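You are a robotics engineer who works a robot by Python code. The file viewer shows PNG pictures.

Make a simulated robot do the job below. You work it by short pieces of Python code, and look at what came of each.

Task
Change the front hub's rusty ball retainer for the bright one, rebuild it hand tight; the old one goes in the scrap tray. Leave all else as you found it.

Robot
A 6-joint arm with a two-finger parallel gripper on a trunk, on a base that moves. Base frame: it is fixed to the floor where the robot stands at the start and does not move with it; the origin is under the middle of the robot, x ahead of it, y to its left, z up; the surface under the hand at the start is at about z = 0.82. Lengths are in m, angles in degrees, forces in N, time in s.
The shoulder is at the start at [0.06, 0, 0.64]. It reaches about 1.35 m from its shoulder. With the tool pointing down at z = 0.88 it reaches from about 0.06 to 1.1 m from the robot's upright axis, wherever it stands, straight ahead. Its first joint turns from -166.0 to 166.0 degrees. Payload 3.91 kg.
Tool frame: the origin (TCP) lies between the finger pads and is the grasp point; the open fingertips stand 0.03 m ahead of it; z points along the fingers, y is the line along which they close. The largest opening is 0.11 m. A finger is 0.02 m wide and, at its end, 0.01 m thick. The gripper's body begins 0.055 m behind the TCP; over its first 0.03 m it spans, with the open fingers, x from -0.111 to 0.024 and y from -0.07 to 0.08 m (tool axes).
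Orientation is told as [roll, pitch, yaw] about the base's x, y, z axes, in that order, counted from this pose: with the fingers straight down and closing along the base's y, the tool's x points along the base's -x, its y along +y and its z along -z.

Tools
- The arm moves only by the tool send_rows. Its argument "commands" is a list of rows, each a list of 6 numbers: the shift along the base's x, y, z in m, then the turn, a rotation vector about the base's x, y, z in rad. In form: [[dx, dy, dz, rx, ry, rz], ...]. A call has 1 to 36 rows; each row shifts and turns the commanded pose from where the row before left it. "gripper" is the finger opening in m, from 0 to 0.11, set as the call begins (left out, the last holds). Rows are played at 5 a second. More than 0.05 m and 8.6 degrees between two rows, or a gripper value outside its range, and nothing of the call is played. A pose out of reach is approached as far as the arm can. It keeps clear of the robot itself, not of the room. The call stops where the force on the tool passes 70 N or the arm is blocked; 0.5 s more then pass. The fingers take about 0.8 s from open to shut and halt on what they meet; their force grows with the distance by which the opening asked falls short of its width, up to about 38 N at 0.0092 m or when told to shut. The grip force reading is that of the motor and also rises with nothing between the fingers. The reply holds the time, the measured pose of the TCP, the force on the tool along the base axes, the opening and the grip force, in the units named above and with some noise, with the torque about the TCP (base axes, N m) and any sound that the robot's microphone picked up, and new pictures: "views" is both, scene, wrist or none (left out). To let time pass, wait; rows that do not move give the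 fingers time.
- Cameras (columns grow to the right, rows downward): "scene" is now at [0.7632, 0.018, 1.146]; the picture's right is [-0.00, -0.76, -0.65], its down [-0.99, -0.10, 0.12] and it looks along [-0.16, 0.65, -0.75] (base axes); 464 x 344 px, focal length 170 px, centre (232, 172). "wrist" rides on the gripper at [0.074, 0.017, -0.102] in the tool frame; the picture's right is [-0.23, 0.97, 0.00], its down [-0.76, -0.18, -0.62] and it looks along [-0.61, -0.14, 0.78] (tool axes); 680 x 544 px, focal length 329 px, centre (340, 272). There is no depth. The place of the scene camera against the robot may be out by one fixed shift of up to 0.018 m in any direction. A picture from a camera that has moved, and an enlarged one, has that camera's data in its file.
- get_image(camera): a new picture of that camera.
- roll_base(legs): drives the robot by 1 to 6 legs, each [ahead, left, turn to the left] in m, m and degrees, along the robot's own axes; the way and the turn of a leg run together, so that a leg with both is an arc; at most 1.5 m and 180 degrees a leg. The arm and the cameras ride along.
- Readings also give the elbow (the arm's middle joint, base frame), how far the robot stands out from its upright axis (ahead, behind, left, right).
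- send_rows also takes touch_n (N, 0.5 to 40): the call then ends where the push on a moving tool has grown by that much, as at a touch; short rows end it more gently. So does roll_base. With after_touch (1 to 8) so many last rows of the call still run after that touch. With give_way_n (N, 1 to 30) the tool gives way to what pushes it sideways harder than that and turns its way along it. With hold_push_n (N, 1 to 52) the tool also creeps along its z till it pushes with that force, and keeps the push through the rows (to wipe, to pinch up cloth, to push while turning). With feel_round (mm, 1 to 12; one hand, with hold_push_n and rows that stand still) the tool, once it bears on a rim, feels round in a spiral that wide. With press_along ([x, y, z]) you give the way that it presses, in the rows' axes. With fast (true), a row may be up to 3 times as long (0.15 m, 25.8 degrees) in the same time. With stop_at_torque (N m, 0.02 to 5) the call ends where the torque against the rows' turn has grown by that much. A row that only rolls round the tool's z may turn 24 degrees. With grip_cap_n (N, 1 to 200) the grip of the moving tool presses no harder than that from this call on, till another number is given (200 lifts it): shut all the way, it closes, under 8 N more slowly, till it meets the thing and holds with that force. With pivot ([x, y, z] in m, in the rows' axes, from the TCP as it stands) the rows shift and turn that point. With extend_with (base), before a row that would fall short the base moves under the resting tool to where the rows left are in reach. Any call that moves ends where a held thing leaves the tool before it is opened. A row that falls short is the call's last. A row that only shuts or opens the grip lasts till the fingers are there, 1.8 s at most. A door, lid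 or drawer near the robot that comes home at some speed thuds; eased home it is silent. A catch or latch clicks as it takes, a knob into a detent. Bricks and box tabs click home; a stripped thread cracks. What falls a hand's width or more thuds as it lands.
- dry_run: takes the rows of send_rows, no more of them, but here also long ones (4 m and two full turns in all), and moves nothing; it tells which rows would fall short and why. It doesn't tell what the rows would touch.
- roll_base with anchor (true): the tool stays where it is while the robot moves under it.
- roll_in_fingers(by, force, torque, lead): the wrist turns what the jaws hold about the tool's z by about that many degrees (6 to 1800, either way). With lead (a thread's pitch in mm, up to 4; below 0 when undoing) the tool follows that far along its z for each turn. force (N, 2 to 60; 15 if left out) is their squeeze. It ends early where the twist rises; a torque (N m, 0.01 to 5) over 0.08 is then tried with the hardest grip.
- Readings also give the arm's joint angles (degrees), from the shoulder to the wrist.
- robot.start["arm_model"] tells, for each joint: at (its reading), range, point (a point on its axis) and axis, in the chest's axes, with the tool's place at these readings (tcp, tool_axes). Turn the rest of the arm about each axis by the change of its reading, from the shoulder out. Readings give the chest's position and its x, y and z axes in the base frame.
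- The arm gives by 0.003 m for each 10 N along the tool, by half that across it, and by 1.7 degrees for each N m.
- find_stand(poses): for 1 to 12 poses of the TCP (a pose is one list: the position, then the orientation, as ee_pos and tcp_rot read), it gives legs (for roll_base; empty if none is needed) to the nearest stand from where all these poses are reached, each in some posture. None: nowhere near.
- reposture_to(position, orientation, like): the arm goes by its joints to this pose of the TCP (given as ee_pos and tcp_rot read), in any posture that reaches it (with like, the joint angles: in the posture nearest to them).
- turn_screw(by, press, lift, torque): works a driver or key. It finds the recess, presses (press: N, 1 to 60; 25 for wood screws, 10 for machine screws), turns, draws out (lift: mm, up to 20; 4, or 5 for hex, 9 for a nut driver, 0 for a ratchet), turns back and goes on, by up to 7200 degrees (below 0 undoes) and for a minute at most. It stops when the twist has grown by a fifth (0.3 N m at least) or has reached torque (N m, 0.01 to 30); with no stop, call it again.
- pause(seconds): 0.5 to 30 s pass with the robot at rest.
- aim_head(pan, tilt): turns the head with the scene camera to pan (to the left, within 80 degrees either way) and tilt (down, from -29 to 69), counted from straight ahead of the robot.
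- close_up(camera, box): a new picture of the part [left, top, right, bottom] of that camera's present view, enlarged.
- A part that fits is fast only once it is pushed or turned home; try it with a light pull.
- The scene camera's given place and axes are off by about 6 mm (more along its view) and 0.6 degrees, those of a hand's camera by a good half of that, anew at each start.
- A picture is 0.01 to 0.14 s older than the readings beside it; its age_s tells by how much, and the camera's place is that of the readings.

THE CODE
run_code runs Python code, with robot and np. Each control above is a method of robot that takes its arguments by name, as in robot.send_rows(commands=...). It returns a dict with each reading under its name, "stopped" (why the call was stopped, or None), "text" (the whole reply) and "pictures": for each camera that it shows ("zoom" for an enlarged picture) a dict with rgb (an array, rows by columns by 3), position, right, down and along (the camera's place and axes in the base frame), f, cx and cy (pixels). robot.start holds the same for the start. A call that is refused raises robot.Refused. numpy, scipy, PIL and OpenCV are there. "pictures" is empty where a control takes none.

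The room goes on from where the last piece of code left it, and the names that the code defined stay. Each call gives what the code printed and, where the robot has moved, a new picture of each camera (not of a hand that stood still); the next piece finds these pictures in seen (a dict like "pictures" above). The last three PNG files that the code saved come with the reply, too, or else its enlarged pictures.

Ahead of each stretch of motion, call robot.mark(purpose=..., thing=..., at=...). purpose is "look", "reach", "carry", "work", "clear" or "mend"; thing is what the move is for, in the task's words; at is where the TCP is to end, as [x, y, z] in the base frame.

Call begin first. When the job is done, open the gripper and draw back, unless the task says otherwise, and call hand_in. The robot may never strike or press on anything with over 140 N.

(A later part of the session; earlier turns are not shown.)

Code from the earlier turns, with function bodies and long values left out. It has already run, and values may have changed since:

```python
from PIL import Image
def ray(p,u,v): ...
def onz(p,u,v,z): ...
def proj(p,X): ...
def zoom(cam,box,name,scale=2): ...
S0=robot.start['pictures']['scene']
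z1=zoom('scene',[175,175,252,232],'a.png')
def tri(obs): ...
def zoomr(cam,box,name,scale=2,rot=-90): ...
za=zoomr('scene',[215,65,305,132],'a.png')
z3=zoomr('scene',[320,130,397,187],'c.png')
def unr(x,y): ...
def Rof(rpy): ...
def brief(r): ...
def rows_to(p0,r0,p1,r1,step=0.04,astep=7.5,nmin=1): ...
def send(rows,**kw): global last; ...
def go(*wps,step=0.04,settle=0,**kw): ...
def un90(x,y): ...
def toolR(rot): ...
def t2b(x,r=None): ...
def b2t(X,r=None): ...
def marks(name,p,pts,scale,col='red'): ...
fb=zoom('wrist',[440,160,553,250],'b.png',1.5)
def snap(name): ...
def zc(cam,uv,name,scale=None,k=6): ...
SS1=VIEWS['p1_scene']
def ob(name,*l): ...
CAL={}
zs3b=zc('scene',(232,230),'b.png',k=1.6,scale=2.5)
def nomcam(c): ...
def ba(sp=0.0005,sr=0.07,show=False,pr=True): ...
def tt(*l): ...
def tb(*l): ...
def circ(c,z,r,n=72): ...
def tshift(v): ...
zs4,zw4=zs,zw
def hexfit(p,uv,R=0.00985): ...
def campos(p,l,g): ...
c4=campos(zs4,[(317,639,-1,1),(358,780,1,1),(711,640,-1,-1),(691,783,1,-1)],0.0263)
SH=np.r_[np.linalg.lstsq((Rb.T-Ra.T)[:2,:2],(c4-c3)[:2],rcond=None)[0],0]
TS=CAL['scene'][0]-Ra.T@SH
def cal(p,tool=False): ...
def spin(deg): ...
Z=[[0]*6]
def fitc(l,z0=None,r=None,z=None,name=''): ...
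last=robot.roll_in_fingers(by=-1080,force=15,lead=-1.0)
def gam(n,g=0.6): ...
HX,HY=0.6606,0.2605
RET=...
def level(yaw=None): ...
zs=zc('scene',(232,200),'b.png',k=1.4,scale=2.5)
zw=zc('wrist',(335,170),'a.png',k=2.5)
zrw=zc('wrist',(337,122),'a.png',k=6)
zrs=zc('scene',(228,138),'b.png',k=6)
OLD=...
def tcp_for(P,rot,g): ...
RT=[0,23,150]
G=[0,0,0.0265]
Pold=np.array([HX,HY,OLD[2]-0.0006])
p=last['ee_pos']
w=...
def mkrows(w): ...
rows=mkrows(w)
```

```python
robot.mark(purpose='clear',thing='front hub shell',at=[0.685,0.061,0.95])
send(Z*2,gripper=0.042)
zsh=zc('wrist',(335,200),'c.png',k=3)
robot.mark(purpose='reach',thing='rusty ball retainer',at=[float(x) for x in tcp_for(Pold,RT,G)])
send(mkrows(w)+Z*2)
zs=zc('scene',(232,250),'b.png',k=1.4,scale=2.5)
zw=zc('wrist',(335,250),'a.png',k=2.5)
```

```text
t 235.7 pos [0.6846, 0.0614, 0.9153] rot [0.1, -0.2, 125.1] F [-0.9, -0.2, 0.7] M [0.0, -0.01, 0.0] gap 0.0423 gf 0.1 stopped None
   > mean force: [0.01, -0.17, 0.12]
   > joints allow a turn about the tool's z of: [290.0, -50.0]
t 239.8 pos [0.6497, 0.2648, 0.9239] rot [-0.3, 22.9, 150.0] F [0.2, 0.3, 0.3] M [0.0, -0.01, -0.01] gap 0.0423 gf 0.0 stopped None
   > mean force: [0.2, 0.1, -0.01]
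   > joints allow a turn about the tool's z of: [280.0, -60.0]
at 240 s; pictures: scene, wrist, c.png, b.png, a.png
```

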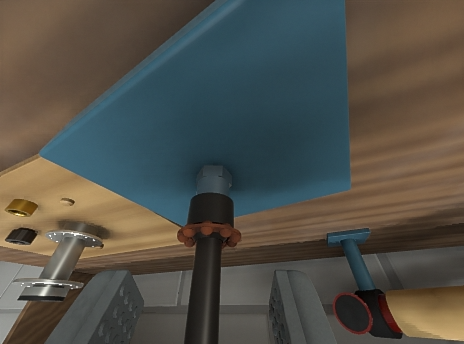

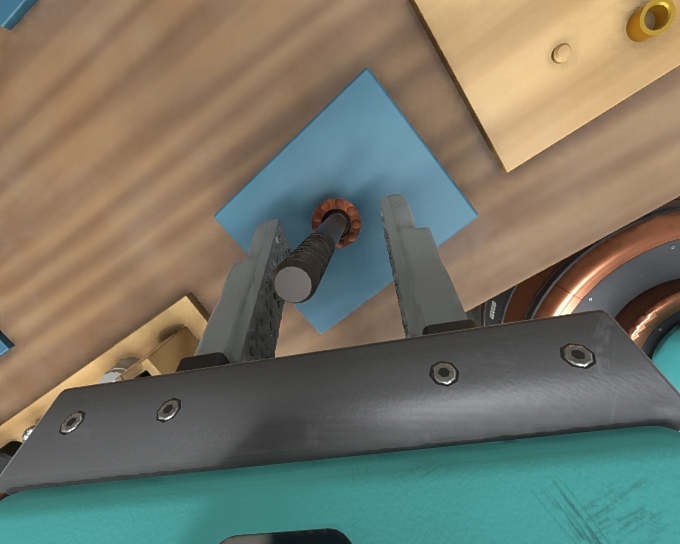

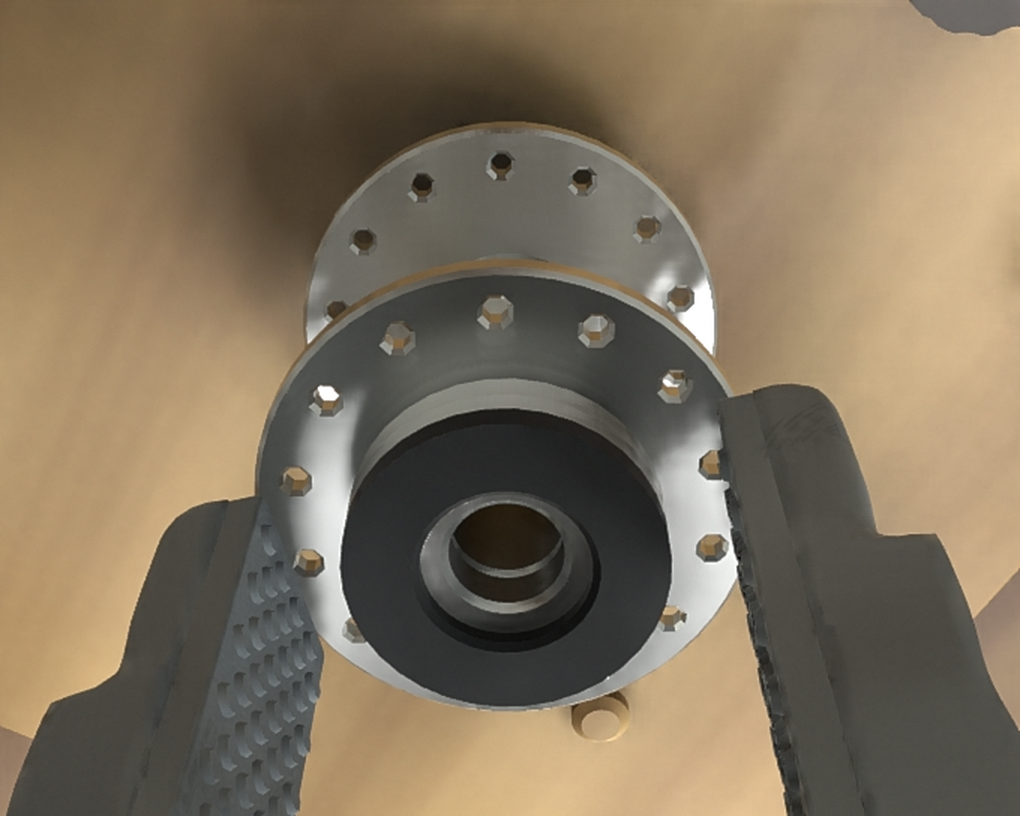

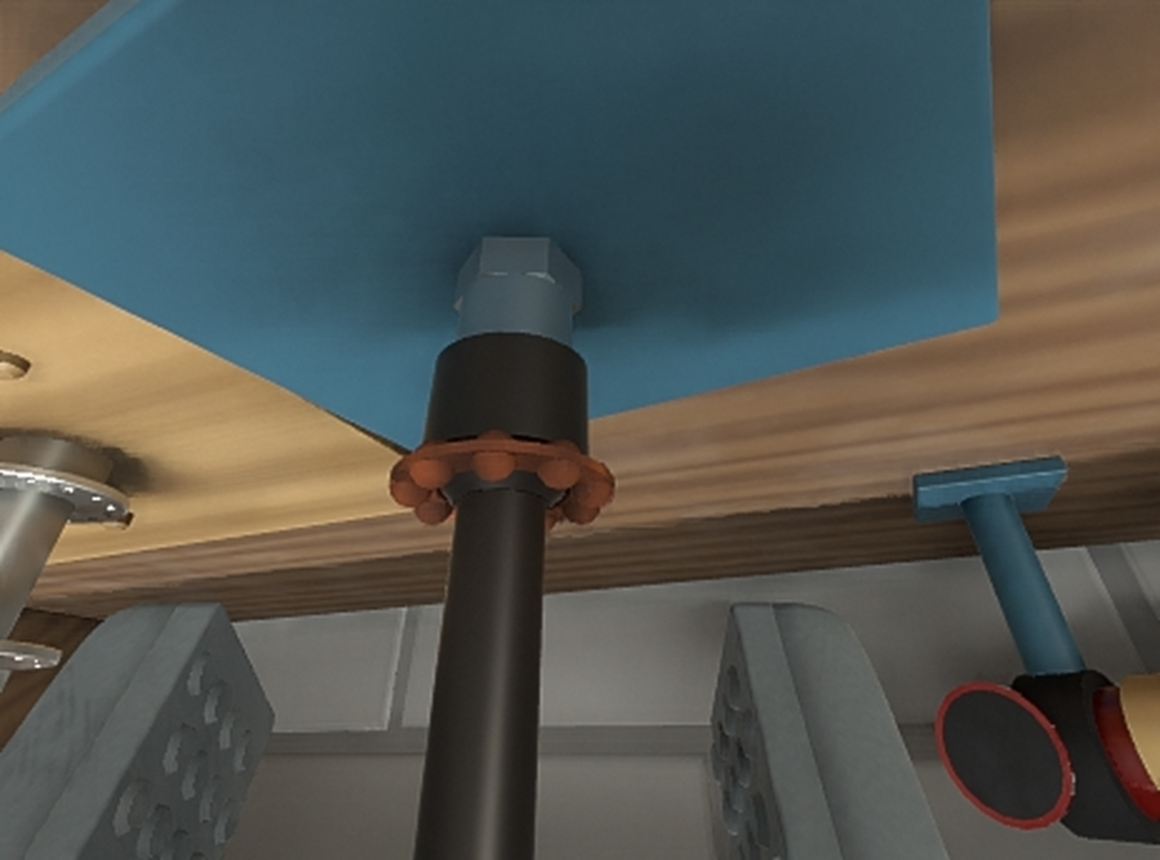

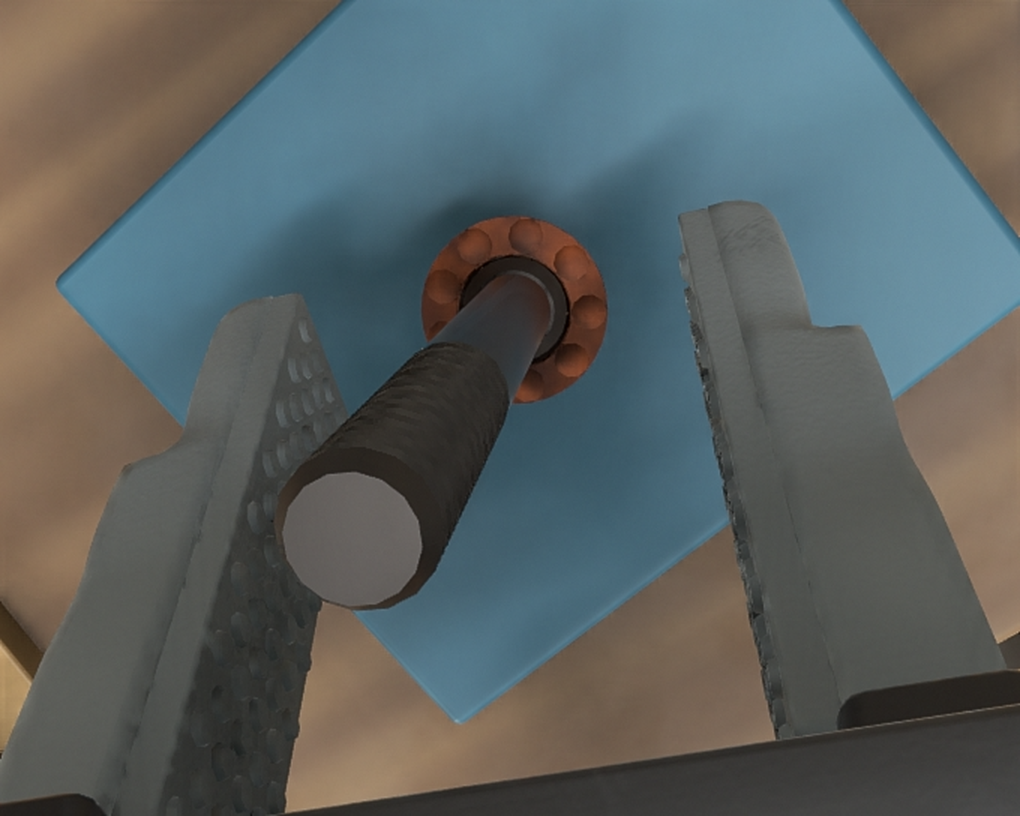

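```python
c5=campos(zs,[(219,603,-1,1),(274,718,1,1),(733,603,-1,-1),(710,720,1,-1)],0.0423)
print(c5,cal(zs,True)['position'])
# solve tool offset + base-frame shift from three finger-based places
A=[];b=[]
for c_,p_ in((CAL['scene'][0],zs3b),(c4,zs4),(c5,zs)):
    A.append(np.c_[np.eye(3),toolR(p_['rot']).T]);b.append(c_)
x=np.linalg.lstsq(np.vstack(A),np.concatenate(b),rcond=None)[0];print(x,(np.vstack(A)@x-np.concatenate(b)).round(4),TS,SH)
TS,SH=x[:3],x[3:]
zsR0,zwR0=zs,zw
c=fitc([(zw,[(515,216),(422,310),(607,310),(525,403),(582,374),(449,243),(580,243)])],r=0.0123,z0=0.879,name='rusty wrist only')
print(tb((zw,514.5,309.5),(zs,502,485)))
c=fitc([(zw,[(515,216),(422,310),(607,310),(525,403),(582,374),(449,243),(580,243)]),(zs,[(502,451),(389,483),(615,490)])],z0=0.879,name='rusty')
fitc([(zw,[(350,472),(283,540),(420,540),(355,605),(305,488),(400,588)])],z=c[2]+0.0968,name='axle top')
print(tcp_for(c-[0,0,0.0006],last['tcp_rot'],G)-last['ee_pos'])
```

```text
[-0.2 -0.9  0.5  0.6 -1.   0.1  1.   0.3]
[-0.05949875 -0.00987362 -0.0013531 ] [-0.05642546 -0.00998022 -0.00077897]
[-0.04983827 -0.00256321 -0.00570581 -0.00256804  0.00996361 -0.00780581] [ 0.     -0.      0.0001  0.      0.     -0.0002 -0.     -0.      0.0001] [-0.04982029 -0.00259062  0.00197251] [-0.00252211  0.00997217  0.        ]
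rusty wrist only base [0.6598 0.2599 0.8791] r 0.0123 rel [ 0.0101 -0.0049 -0.0448] tool [-0.0071 -0.0006  0.0456] err 0.0001
(array([0.6599, 0.2596, 0.8796]), [0.0001, 0.0001])
rusty base [0.6599 0.2597 0.8806] r 0.0122 rel [ 0.0102 -0.0051 -0.0433] tool [-0.0064 -0.0005  0.0443] err 0.0001
axle top base [0.6602 0.2589 0.9774] r 0.0039 rel [ 0.0105 -0.0059  0.0535] tool [ 0.0319 -0.0004 -0.0446] err 0.0
[ 1.16978855e-03 -3.09965129e-05 -1.95092150e-02]
at 240 s; pictures: none, as the robot has not moved
```

```python
send([[0.0006,0,-0.005,0,0,0],[0.0005,0,-0.005,0,0,0],[0,0,-0.005,0,0,0],[0,0,-0.004,0,0,0],[0,0,-0.0018,0,0,0]],gripper=0.035,touch_n=5)
assert not last['stopped']
send(Z*6,gripper=0,grip_cap_n=14)
zs=zc('scene',(232,250),'b.png',k=1.4,scale=2.5)
zw=zc('wrist',(335,250),'a.png',k=2.5)
```

```text
t 241.2 pos [0.6521, 0.2648, 0.9047] rot [-0.2, 22.9, 150.1] F [0.3, 0.4, 0.7] M [0.0, 0.01, -0.01] gap 0.0351 gf 0.0 stopped None
   > joints allow a turn about the tool's z of: [280.0, -60.0]
t 243.3 pos [0.6519, 0.2647, 0.9043] rot [-0.2, 22.8, 150.1] F [0.3, 1.3, -0.4] M [0.01, 0.03, 0.04] gap 0.0239 gf 11.1 stopped None
   > mean force: [0.17, 0.56, -0.03]
   > joints allow a turn about the tool's z of: [280.0, -60.0]
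at 243 s; pictures: scene, wrist, b.png, a.png
```

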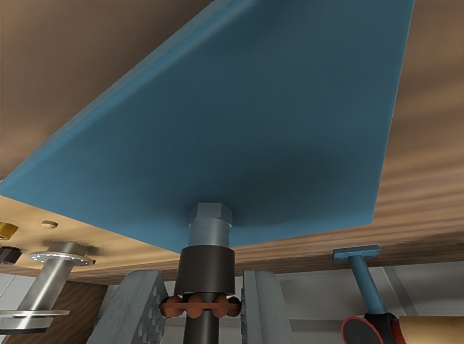

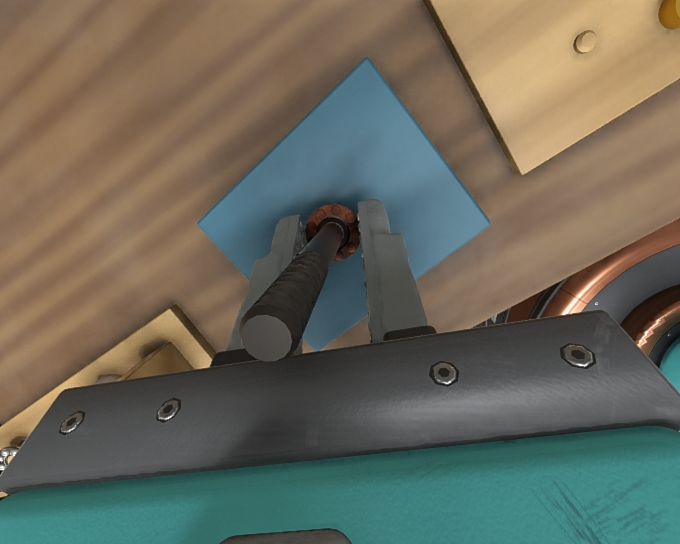

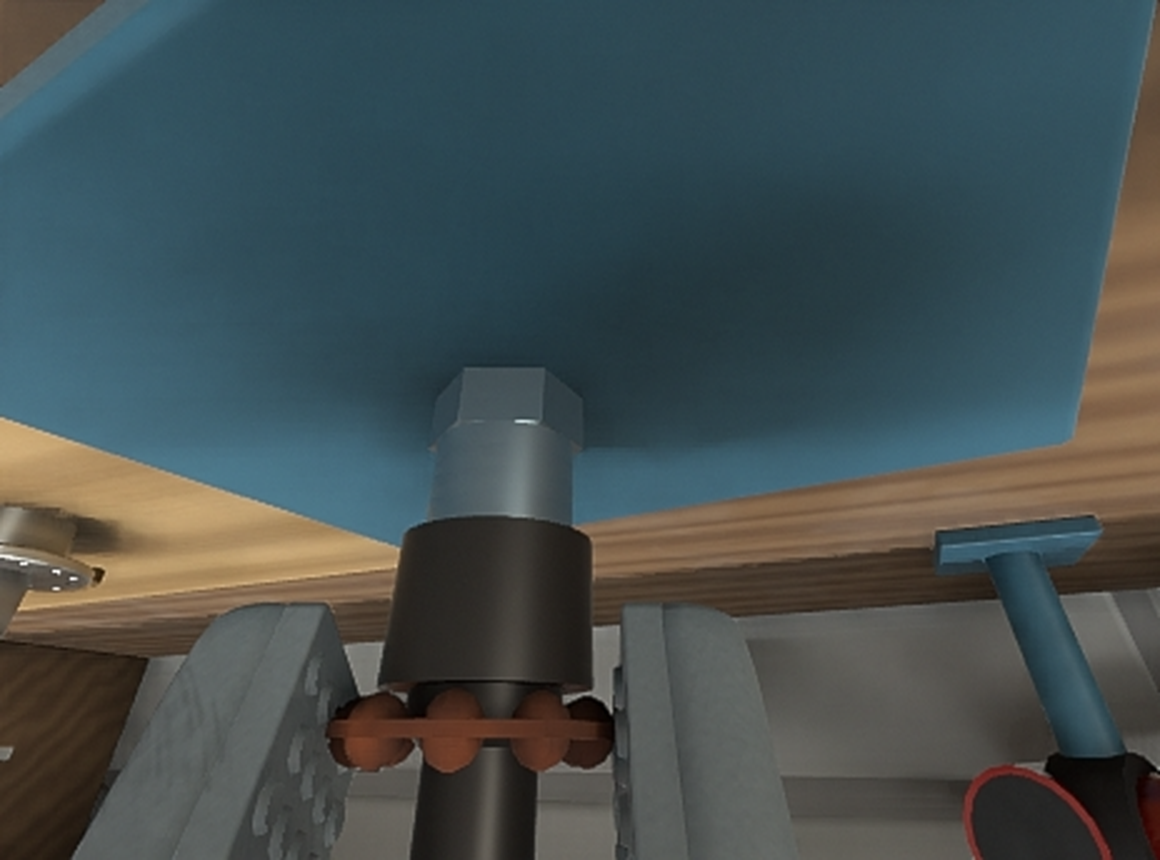

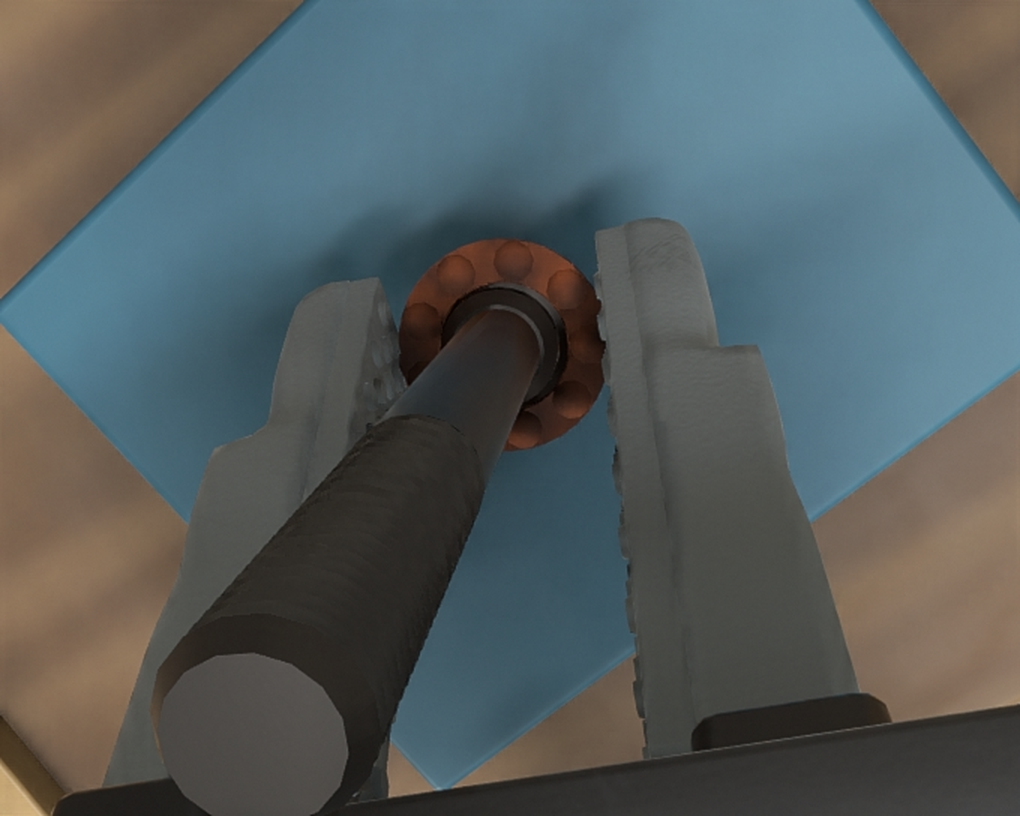

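```python
zsR1,zwR1=zs,zw
robot.mark(purpose='carry',thing='rusty ball retainer',at=[0.652,0.265,1.03])
send([[0,0,0.002,0,0,0]]+[[0,0,0.005,0,0,0]]*24,touch_n=6)
zs=zc('scene',(232,250),'b.png',k=1.4,scale=2.5)
# true pose of the head camera for other head angles
_t,_R=nomcam('scene');dR=_R.T@CAL['scene'][1];dt=_R.T@(TS-np.array([-0.0536,0,-0.0179]))
def calhead(p,s=1):
    M=np.stack([p['right'],p['down'],p['along']],1);q=dict(p);M2=M@dR
    q.update(position=p['position']+M@dt+SH,right=M2[:,0],down=M2[:,1],along=M2[:,2],f=p['f']*s,cx=p['cx']*s,cy=p['cy']*s);return q
print('check axle',tri([(calhead(z1),86,202),(calhead(z3),*unr(283,95))]))
q=calhead(za)
for n,(x,y,z) in dict(tray_far_right_top=(452,357,0.845),tray_far_left_top=(340,347,0.845),tray_floor_far_right=(443,415,0.822),bench_corner=(45,324,0.82),post=(405,835,0.828),bb_top=(268,378,0.975),dropout_up=(425,112,1.0),dropout_low=(420,302,0.89)).items(): print(n,onz(q,*unr(x,y),z).round(3))
q0=calhead(S0)
print('dropout',tri([(q,*unr(425,112)),(q0,301/3,393/3)]),'bb',tri([(q,*unr(268,378)),(q0,386/3,449/3)]))
```

```text
t 248.8 pos [0.6512, 0.2655, 1.0257] rot [-0.2, 22.8, 150.1] F [0.1, 0.7, 0.1] M [0.02, 0.01, 0.02] gap 0.0239 gf 11.1 stopped None
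   > joints allow a turn about the tool's z of: [280.0, -50.0]
check axle (array([0.6597, 0.2632, 0.9739]), [0.0001, 0.0001])
tray_far_right_top [0.832 0.877 0.845]
tray_far_left_top [0.786 0.886 0.845]
tray_floor_far_right [0.827 0.865 0.822]
bench_corner [0.645 0.969 0.82 ]
post [0.785 0.555 0.828]
bb_top [0.747 0.551 0.975]
dropout_up [0.803 0.732 1.   ]
dropout_low [0.813 0.829 0.89 ]
dropout (array([0.8259, 0.9549, 0.9375]), [0.0004, 0.0004]) bb (array([0.7495, 0.6497, 0.9318]), [0.0001, 0.0001])
at 249 s; pictures: scene, wrist, b.png
```

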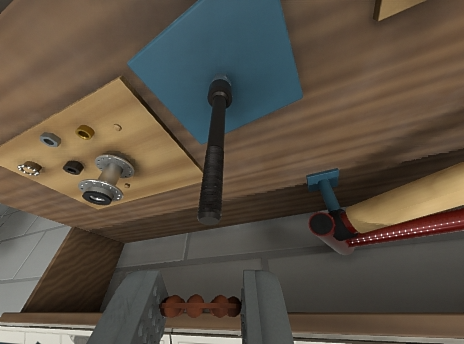

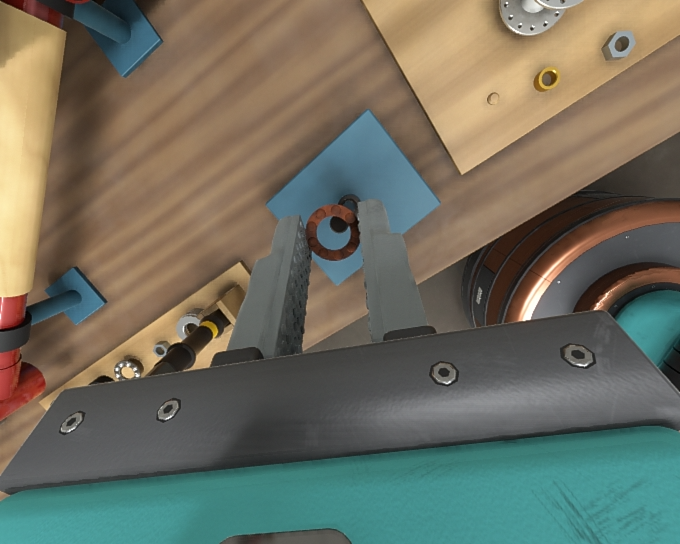

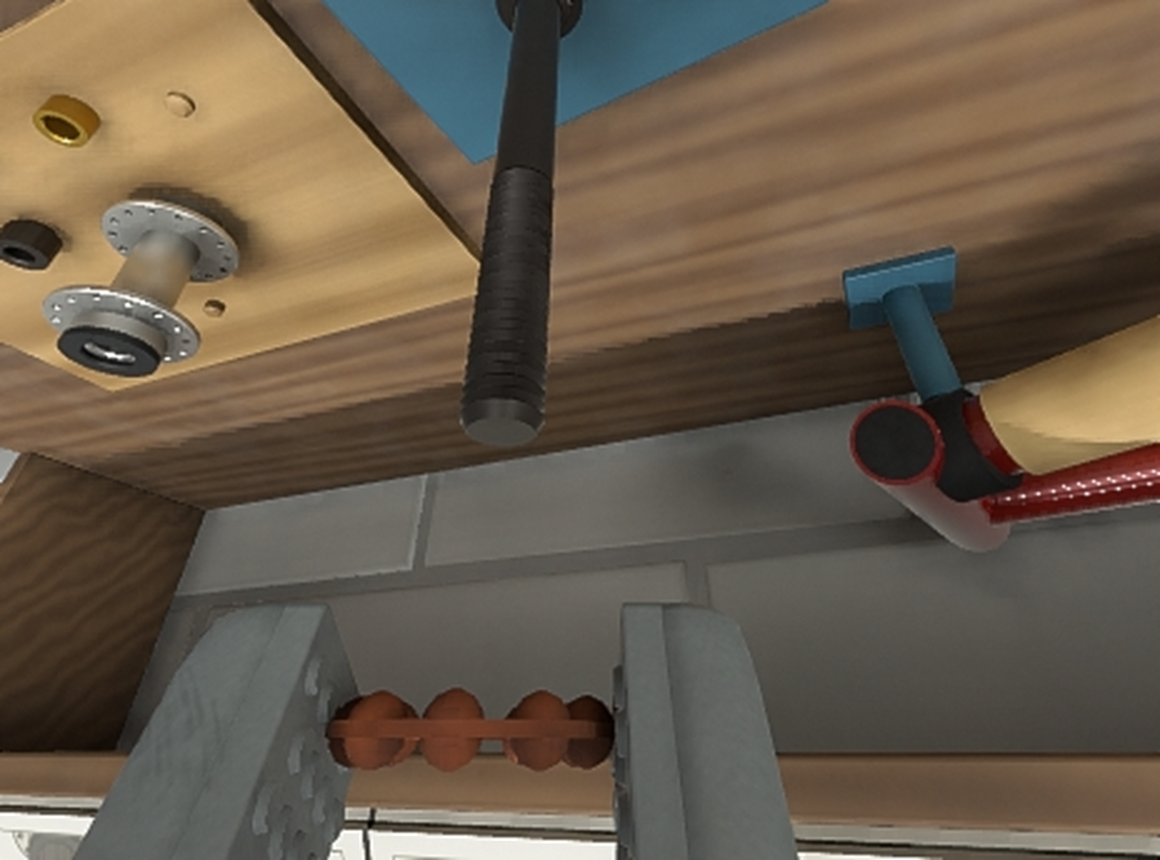

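```python
for yaw in (150,175,200):
  for P in ([0.75,0.83,0.84],[0.79,0.85,0.84]):
    ro=[0,23,yaw]
    print(yaw,P,robot.dry_run(commands=mkrows([([0.66,0.40,1.07],[0,23,155],0.04),([0.69,0.78,1.06],ro,0.04),(tcp_for(P,ro,G),ro,0.04)]))['text'])
```

```text
150 [0.75, 0.83, 0.84] would fall short: row 15, 16 (row 15: joint 5 at its end (1 is at the shoulder); short by 0.011 m and 0.0 degrees; another posture of the arm reaches the last pose; with extend_with the robot looks for a place from which the rows are in reach)
150 [0.79, 0.85, 0.84] would fall short: row 15, 16, 21, 22, 23 (row 15: joint 5 at its end (1 is at the shoulder); short by 0.011 m and 0.0 degrees; no clear posture reaches the last pose from here; it does with the base 0.141 m ahead and 0.141 to the left; with extend_with the robot looks for a place from which the rows are in reach)
175 [0.75, 0.83, 0.84] every row is in reach
175 [0.79, 0.85, 0.84] every row is in reach
200 [0.75, 0.83, 0.84] every row is in reach
200 [0.79, 0.85, 0.84] every row is in reach
at 249 s; pictures: scene, wrist
```

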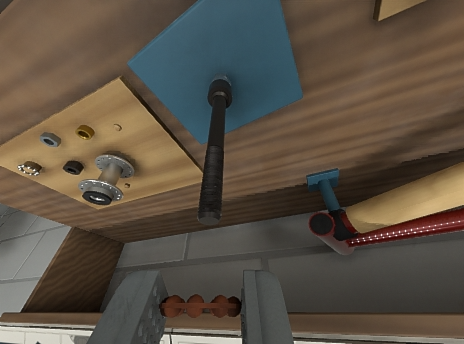

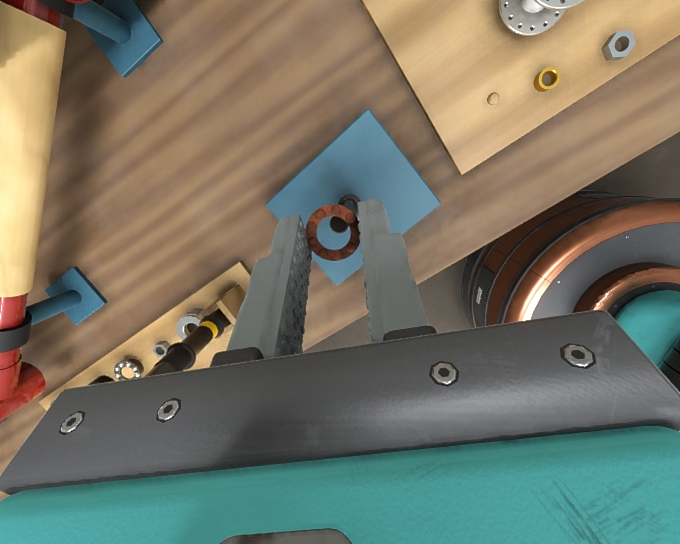

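```python
robot.mark(purpose='carry',thing='rusty ball retainer',at=[0.76,0.83,0.86])
go(([0.655,0.36,1.06],[0,23,156],0.04),([0.71,0.80,1.045],[0,23,178],0.045),settle=2)
print(last['elbow'],last['joint angles'])
v=snap('tray')
Image.fromarray(v['scene']['rgb']).resize((1160,860),Image.LANCZOS).save('b.png');v['scene']['s']=2.5
Image.fromarray(v['wrist']['rgb']).resize((1360,1088),Image.LANCZOS).save('a.png');v['wrist']['s']=2
```

```text
t 252.5 pos [0.7106, 0.796, 1.0439] rot [0.1, 23.3, 177.8] F [-0.8, 0.4, -2.0] M [0.0, 0.0, -0.01] gap 0.0239 gf 11.5 stopped None
   > out of reach, approached as far as the arm can: row 15 (row 15: the arm is stretched; short by 0.005 m and 0.0 degrees)
   > joints allow a turn about the tool's z of: [280.0, -40.0]
[0.3514, 0.4108, 0.9559] [-54.6, 53.1, 0.0, 11.0, -19.9, 101.7, -129.6]
at 252 s; pictures: scene, wrist, b.png, a.png
```

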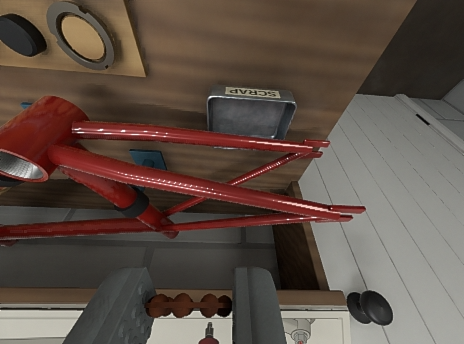

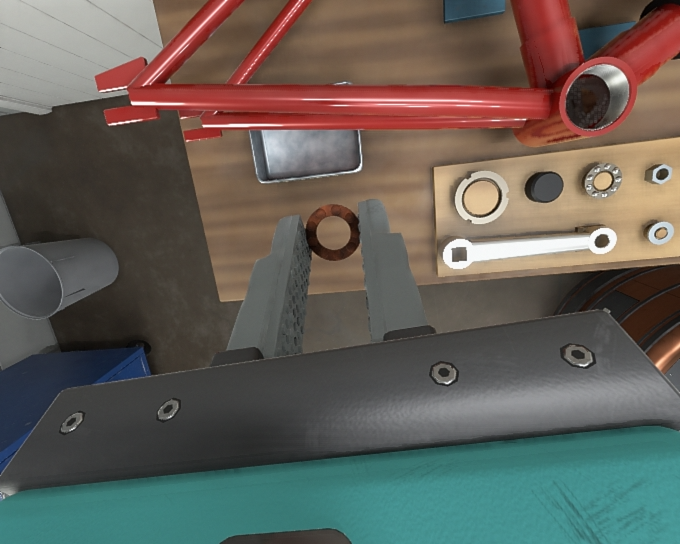

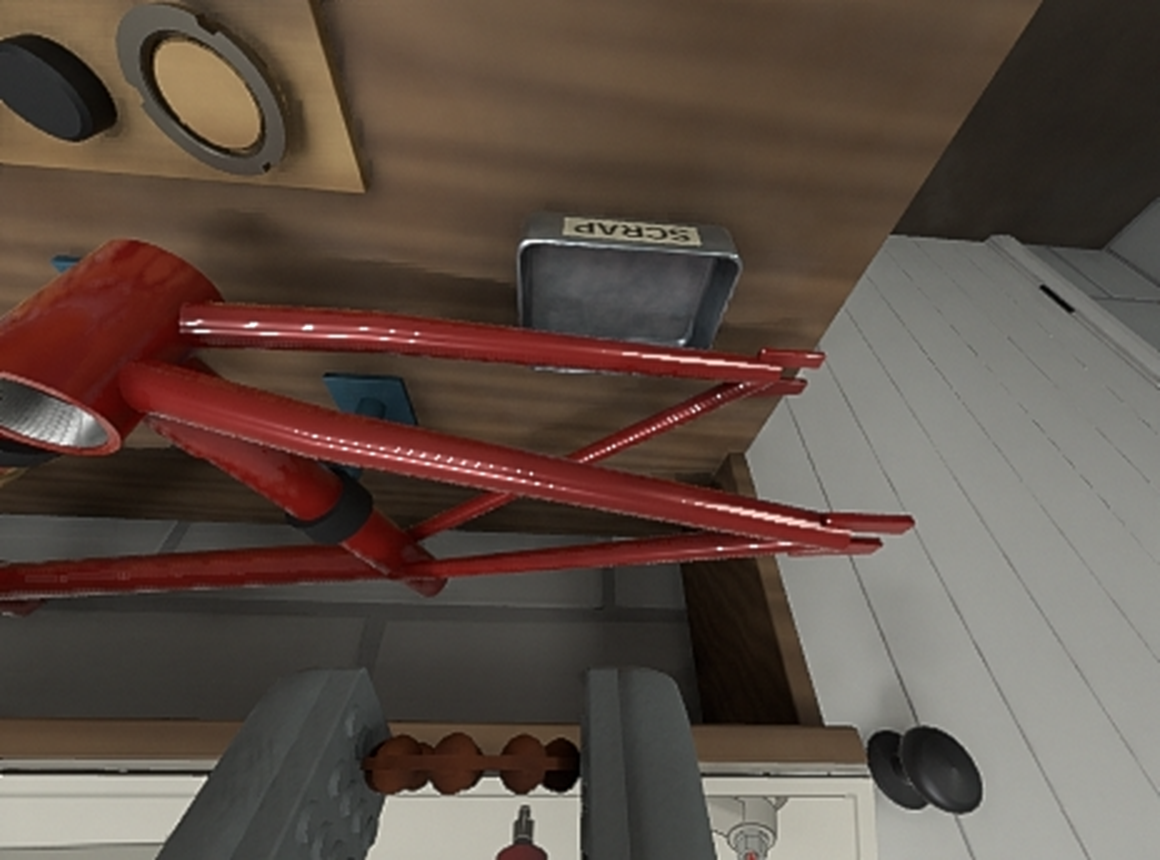

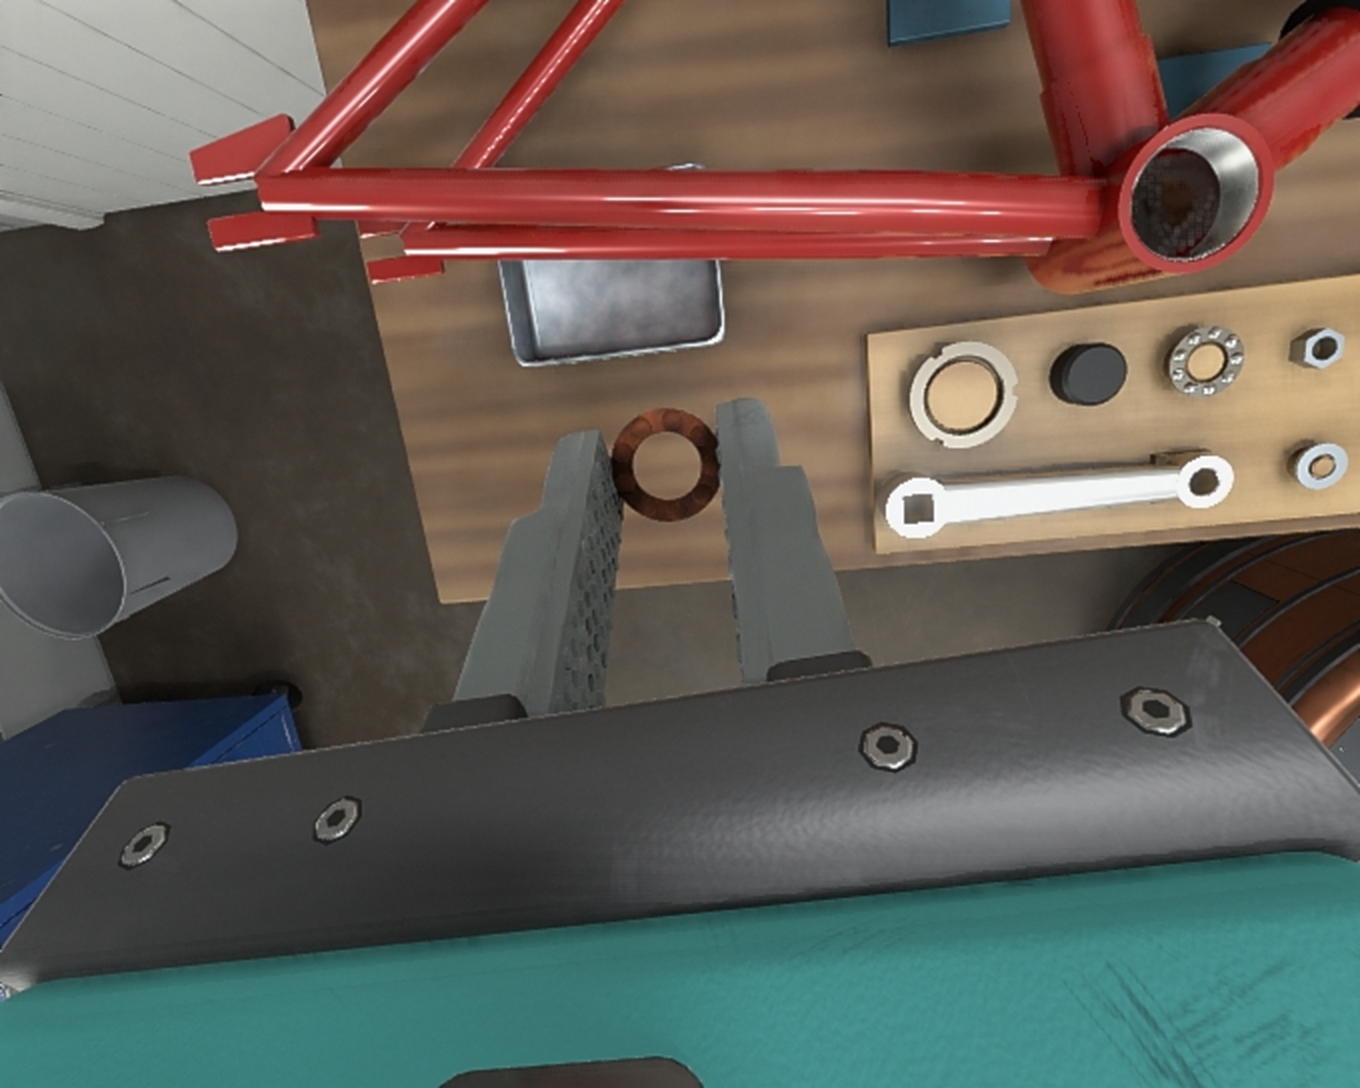

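```python
vw,vs=v['wrist'],v['scene']
print('rim near-left',tb((vw,520,364),(vs,740,258)))
print('rim near-right',tb((vw,722,341),(vs,521,243)))
print('rim far-right',tb((vw,703,165),(vs,530,368)))
print('upper stay end',tb((vw,260,193),(vs,850,540)))
print('lower stay end',tb((vw,405,243),(vs,780,373)))
print('upper dropout tip',tb((vw,212,235),(vs,912,523)))
print('board corner',tb((vw,866,335),(vs,364,192)))
def linept(uvw,a,b):
    o,d=ray(cal(vw),*uvw);o2,da=ray(cal(vs),*a);_,db=ray(cal(vs),*b);n=np.cross(da,db)
    return (o+d*((o2-o)@n)/(d@n)).round(4)
for uv in((400,194),(550,197),(700,199),(850,200)): print('upper',linept(uv,(400,449),(750,520)))
for uv in((500,244),(650,245),(800,243)): print('lower',linept(uv,(400,335),(700,364)))
```

```text
rim near-left (array([0.7611, 0.8744, 0.8474]), [0.0004, 0.0004])
rim near-right (array([0.7477, 0.7806, 0.8515]), [0.0002, 0.0002])
rim far-right (array([0.8197, 0.773 , 0.8486]), [0.0011, 0.0011])
upper stay end (array([0.8213, 0.9064, 0.9506]), [0.0008, 0.0008])
lower stay end (array([0.8221, 0.9069, 0.8566]), [0.0005, 0.0005])
upper dropout tip (array([0.816 , 0.9291, 0.9465]), [0.0005, 0.0005])
board corner (array([0.7339, 0.7139, 0.8294]), [0.0004, 0.0004])
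upper [0.8113 0.8649 0.9459]
upper [0.7995 0.8208 0.9415]
upper [0.7879 0.7763 0.9368]
upper [0.7765 0.7312 0.9318]
lower [0.8097 0.8636 0.8613]
lower [0.7911 0.8002 0.87  ]
lower [0.7754 0.7419 0.8765]
at 252 s; pictures: none, as the robot has not moved
```

```python
ro=[0,23,169]
w1=[(tcp_for([0.755,0.829,0.90],ro,G),ro,0.03)]
w2=[(tcp_for([0.783,0.824,0.8315],ro,G),ro,0.005)]
t=robot.dry_run(commands=mkrows(w1+w2))['text'];print(t)
if t.startswith('every'):
    send(mkrows(w1)+Z*2)
    v=snap('tray2')
    Image.fromarray(v['scene']['rgb']).resize((1160,860),Image.LANCZOS).save('b.png');v['scene']['s']=2.5
    Image.fromarray(v['wrist']['rgb']).resize((1360,1088),Image.LANCZOS).save('a.png');v['wrist']['s']=2
```

```text
every row is in reach
t 254.9 pos [0.7428, 0.8302, 0.9242] rot [-0.1, 23.0, 169.1] F [0.9, -0.8, 0.9] M [-0.04, -0.04, 0.02] gap 0.0239 gf 11.4 stopped None
   > mean force: [-0.23, 0.08, -0.19]
   > joints allow a turn about the tool's z of: [290.0, -50.0]
at 255 s; pictures: scene, wrist, b.png, a.png
```

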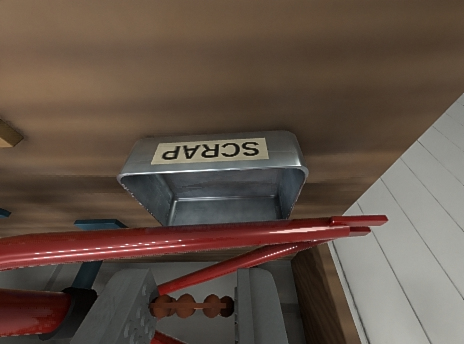

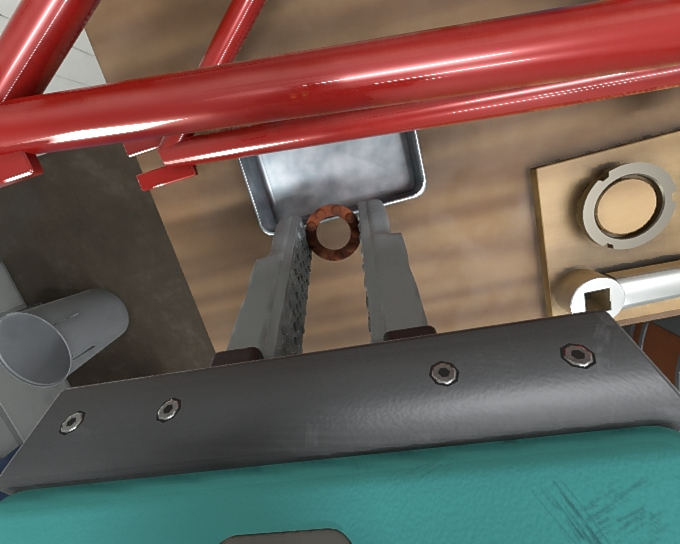

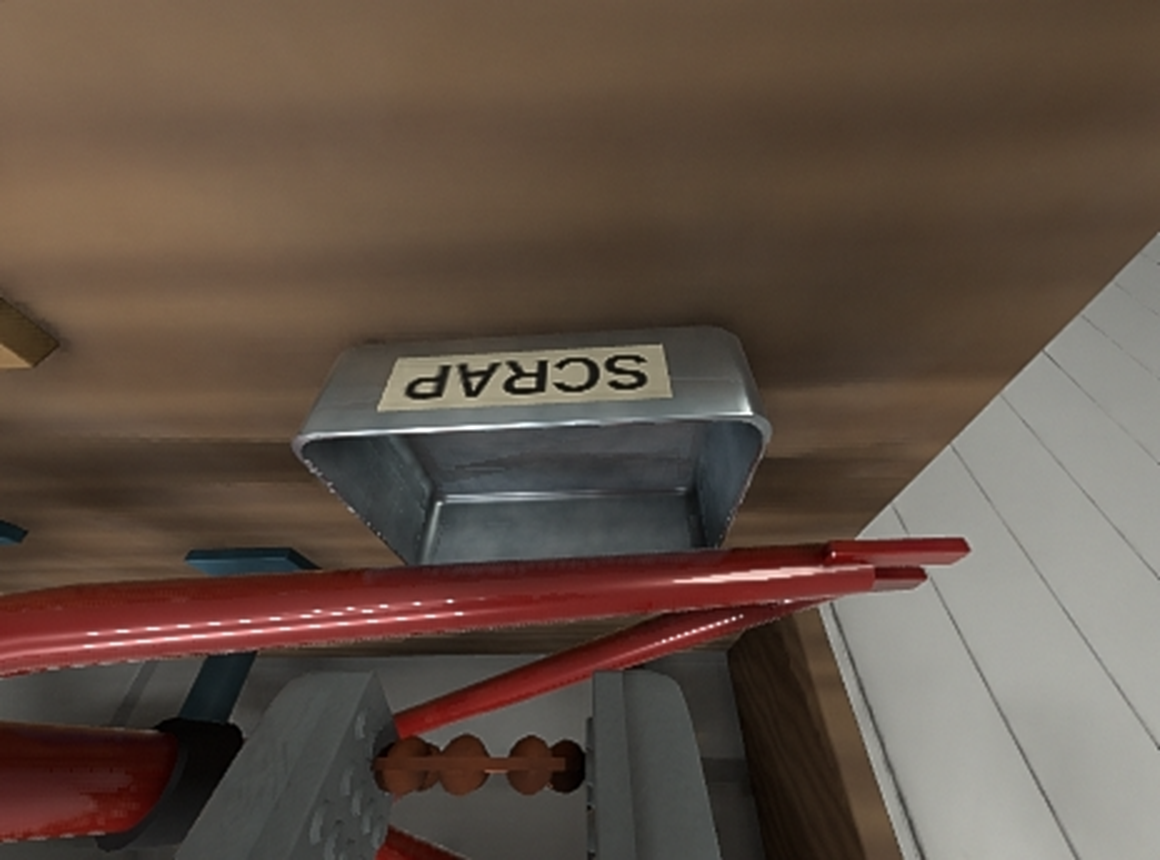

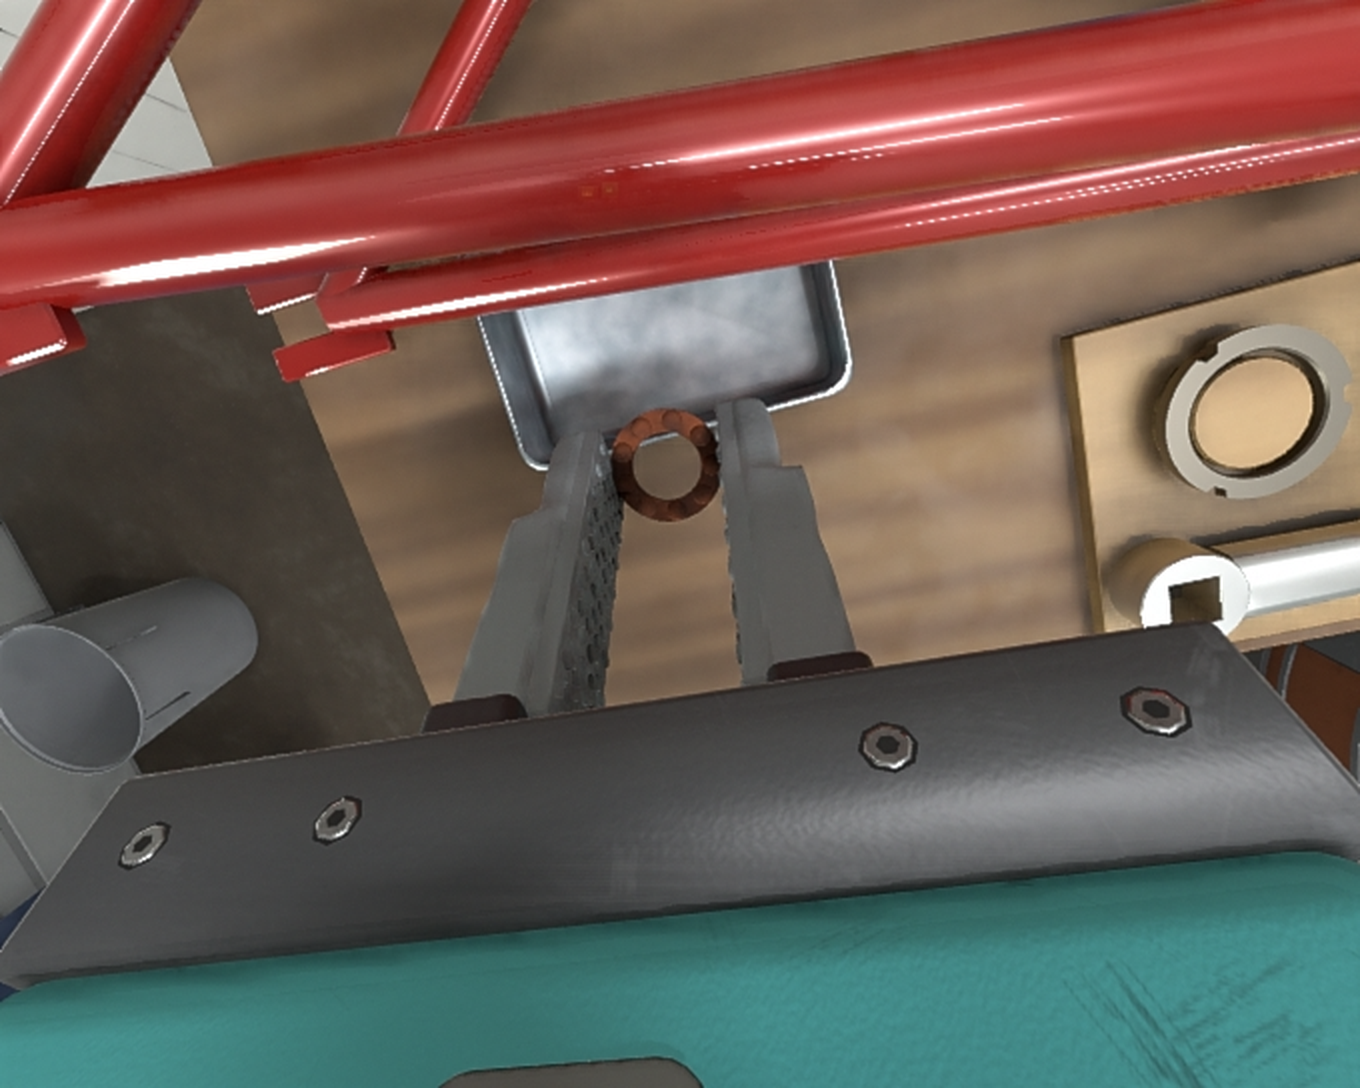

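```python
vw,vs=v['wrist'],v['scene']
a=tb((vw,532,467),(vs,765,420));b=tb((vw,848,383),(vs,298,438));print(a,b)
print('lower',linept((700,255),(400,598),(700,578)),'rim',linept((670,438),(400,428),(700,417)))
print('grip now',t2b(G))
assert abs((a[0][0]+b[0][0])/2-0.754)<0.005
send(mkrows(w2),touch_n=3)
v=snap('tray3')
```

```text
(array([0.7618, 0.8744, 0.849 ]), [0.0002, 0.0002]) (array([0.7495, 0.7805, 0.8483]), [0.0005, 0.0005])
lower [0.7937 0.8057 0.8671] rim [0.754  0.8325 0.8492]
grip now [0.7529763  0.82828745 0.89980666]
t 259.3 pos [0.7736, 0.8244, 0.8558] rot [0.0, 22.9, 168.7] F [0.2, -0.1, -0.4] M [-0.01, 0.01, -0.02] gap 0.0239 gf 11.5 stopped None
   > joints allow a turn about the tool's z of: [280.0, -50.0]
at 259 s; pictures: scene, wrist
```

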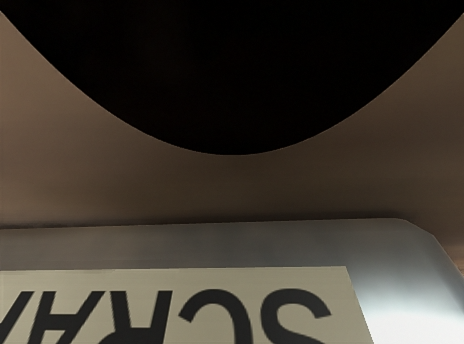

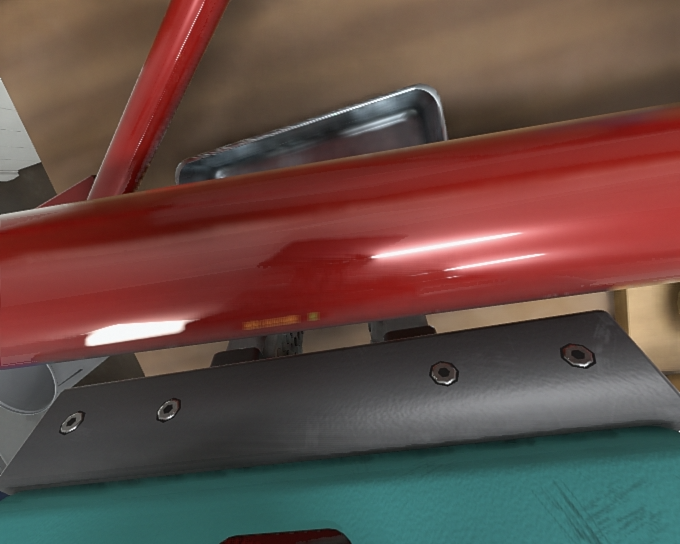

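```python
robot.mark(purpose='clear',thing='rusty ball retainer',at=[0.743,0.83,0.925])
send(Z*3,gripper=0.034)
send(mkrows([(tcp_for([0.753,0.829,0.903],ro,G),ro,0.014)]))
zt=zc('wrist',(335,180),'a.png',k=2.5)
```

```text
t 260.2 pos [0.7745, 0.8257, 0.8563] rot [0.1, 22.9, 168.7] F [-0.3, -0.3, 0.1] M [-0.04, 0.01, -0.01] gap 0.0338 gf 0.1 stopped None
   > mean force: [-0.04, 0.2, -0.02]
   > joints allow a turn about the tool's z of: [280.0, -50.0]
t 262.3 pos [0.7435, 0.833, 0.9262] rot [-0.5, 22.8, 169.1] F [-0.7, 0.9, 0.0] M [0.01, -0.03, 0.0] gap 0.0338 gf 0.0 stopped None
   > joints allow a turn about the tool's z of: [290.0, -50.0]
at 262 s; pictures: scene, wrist, a.png
```

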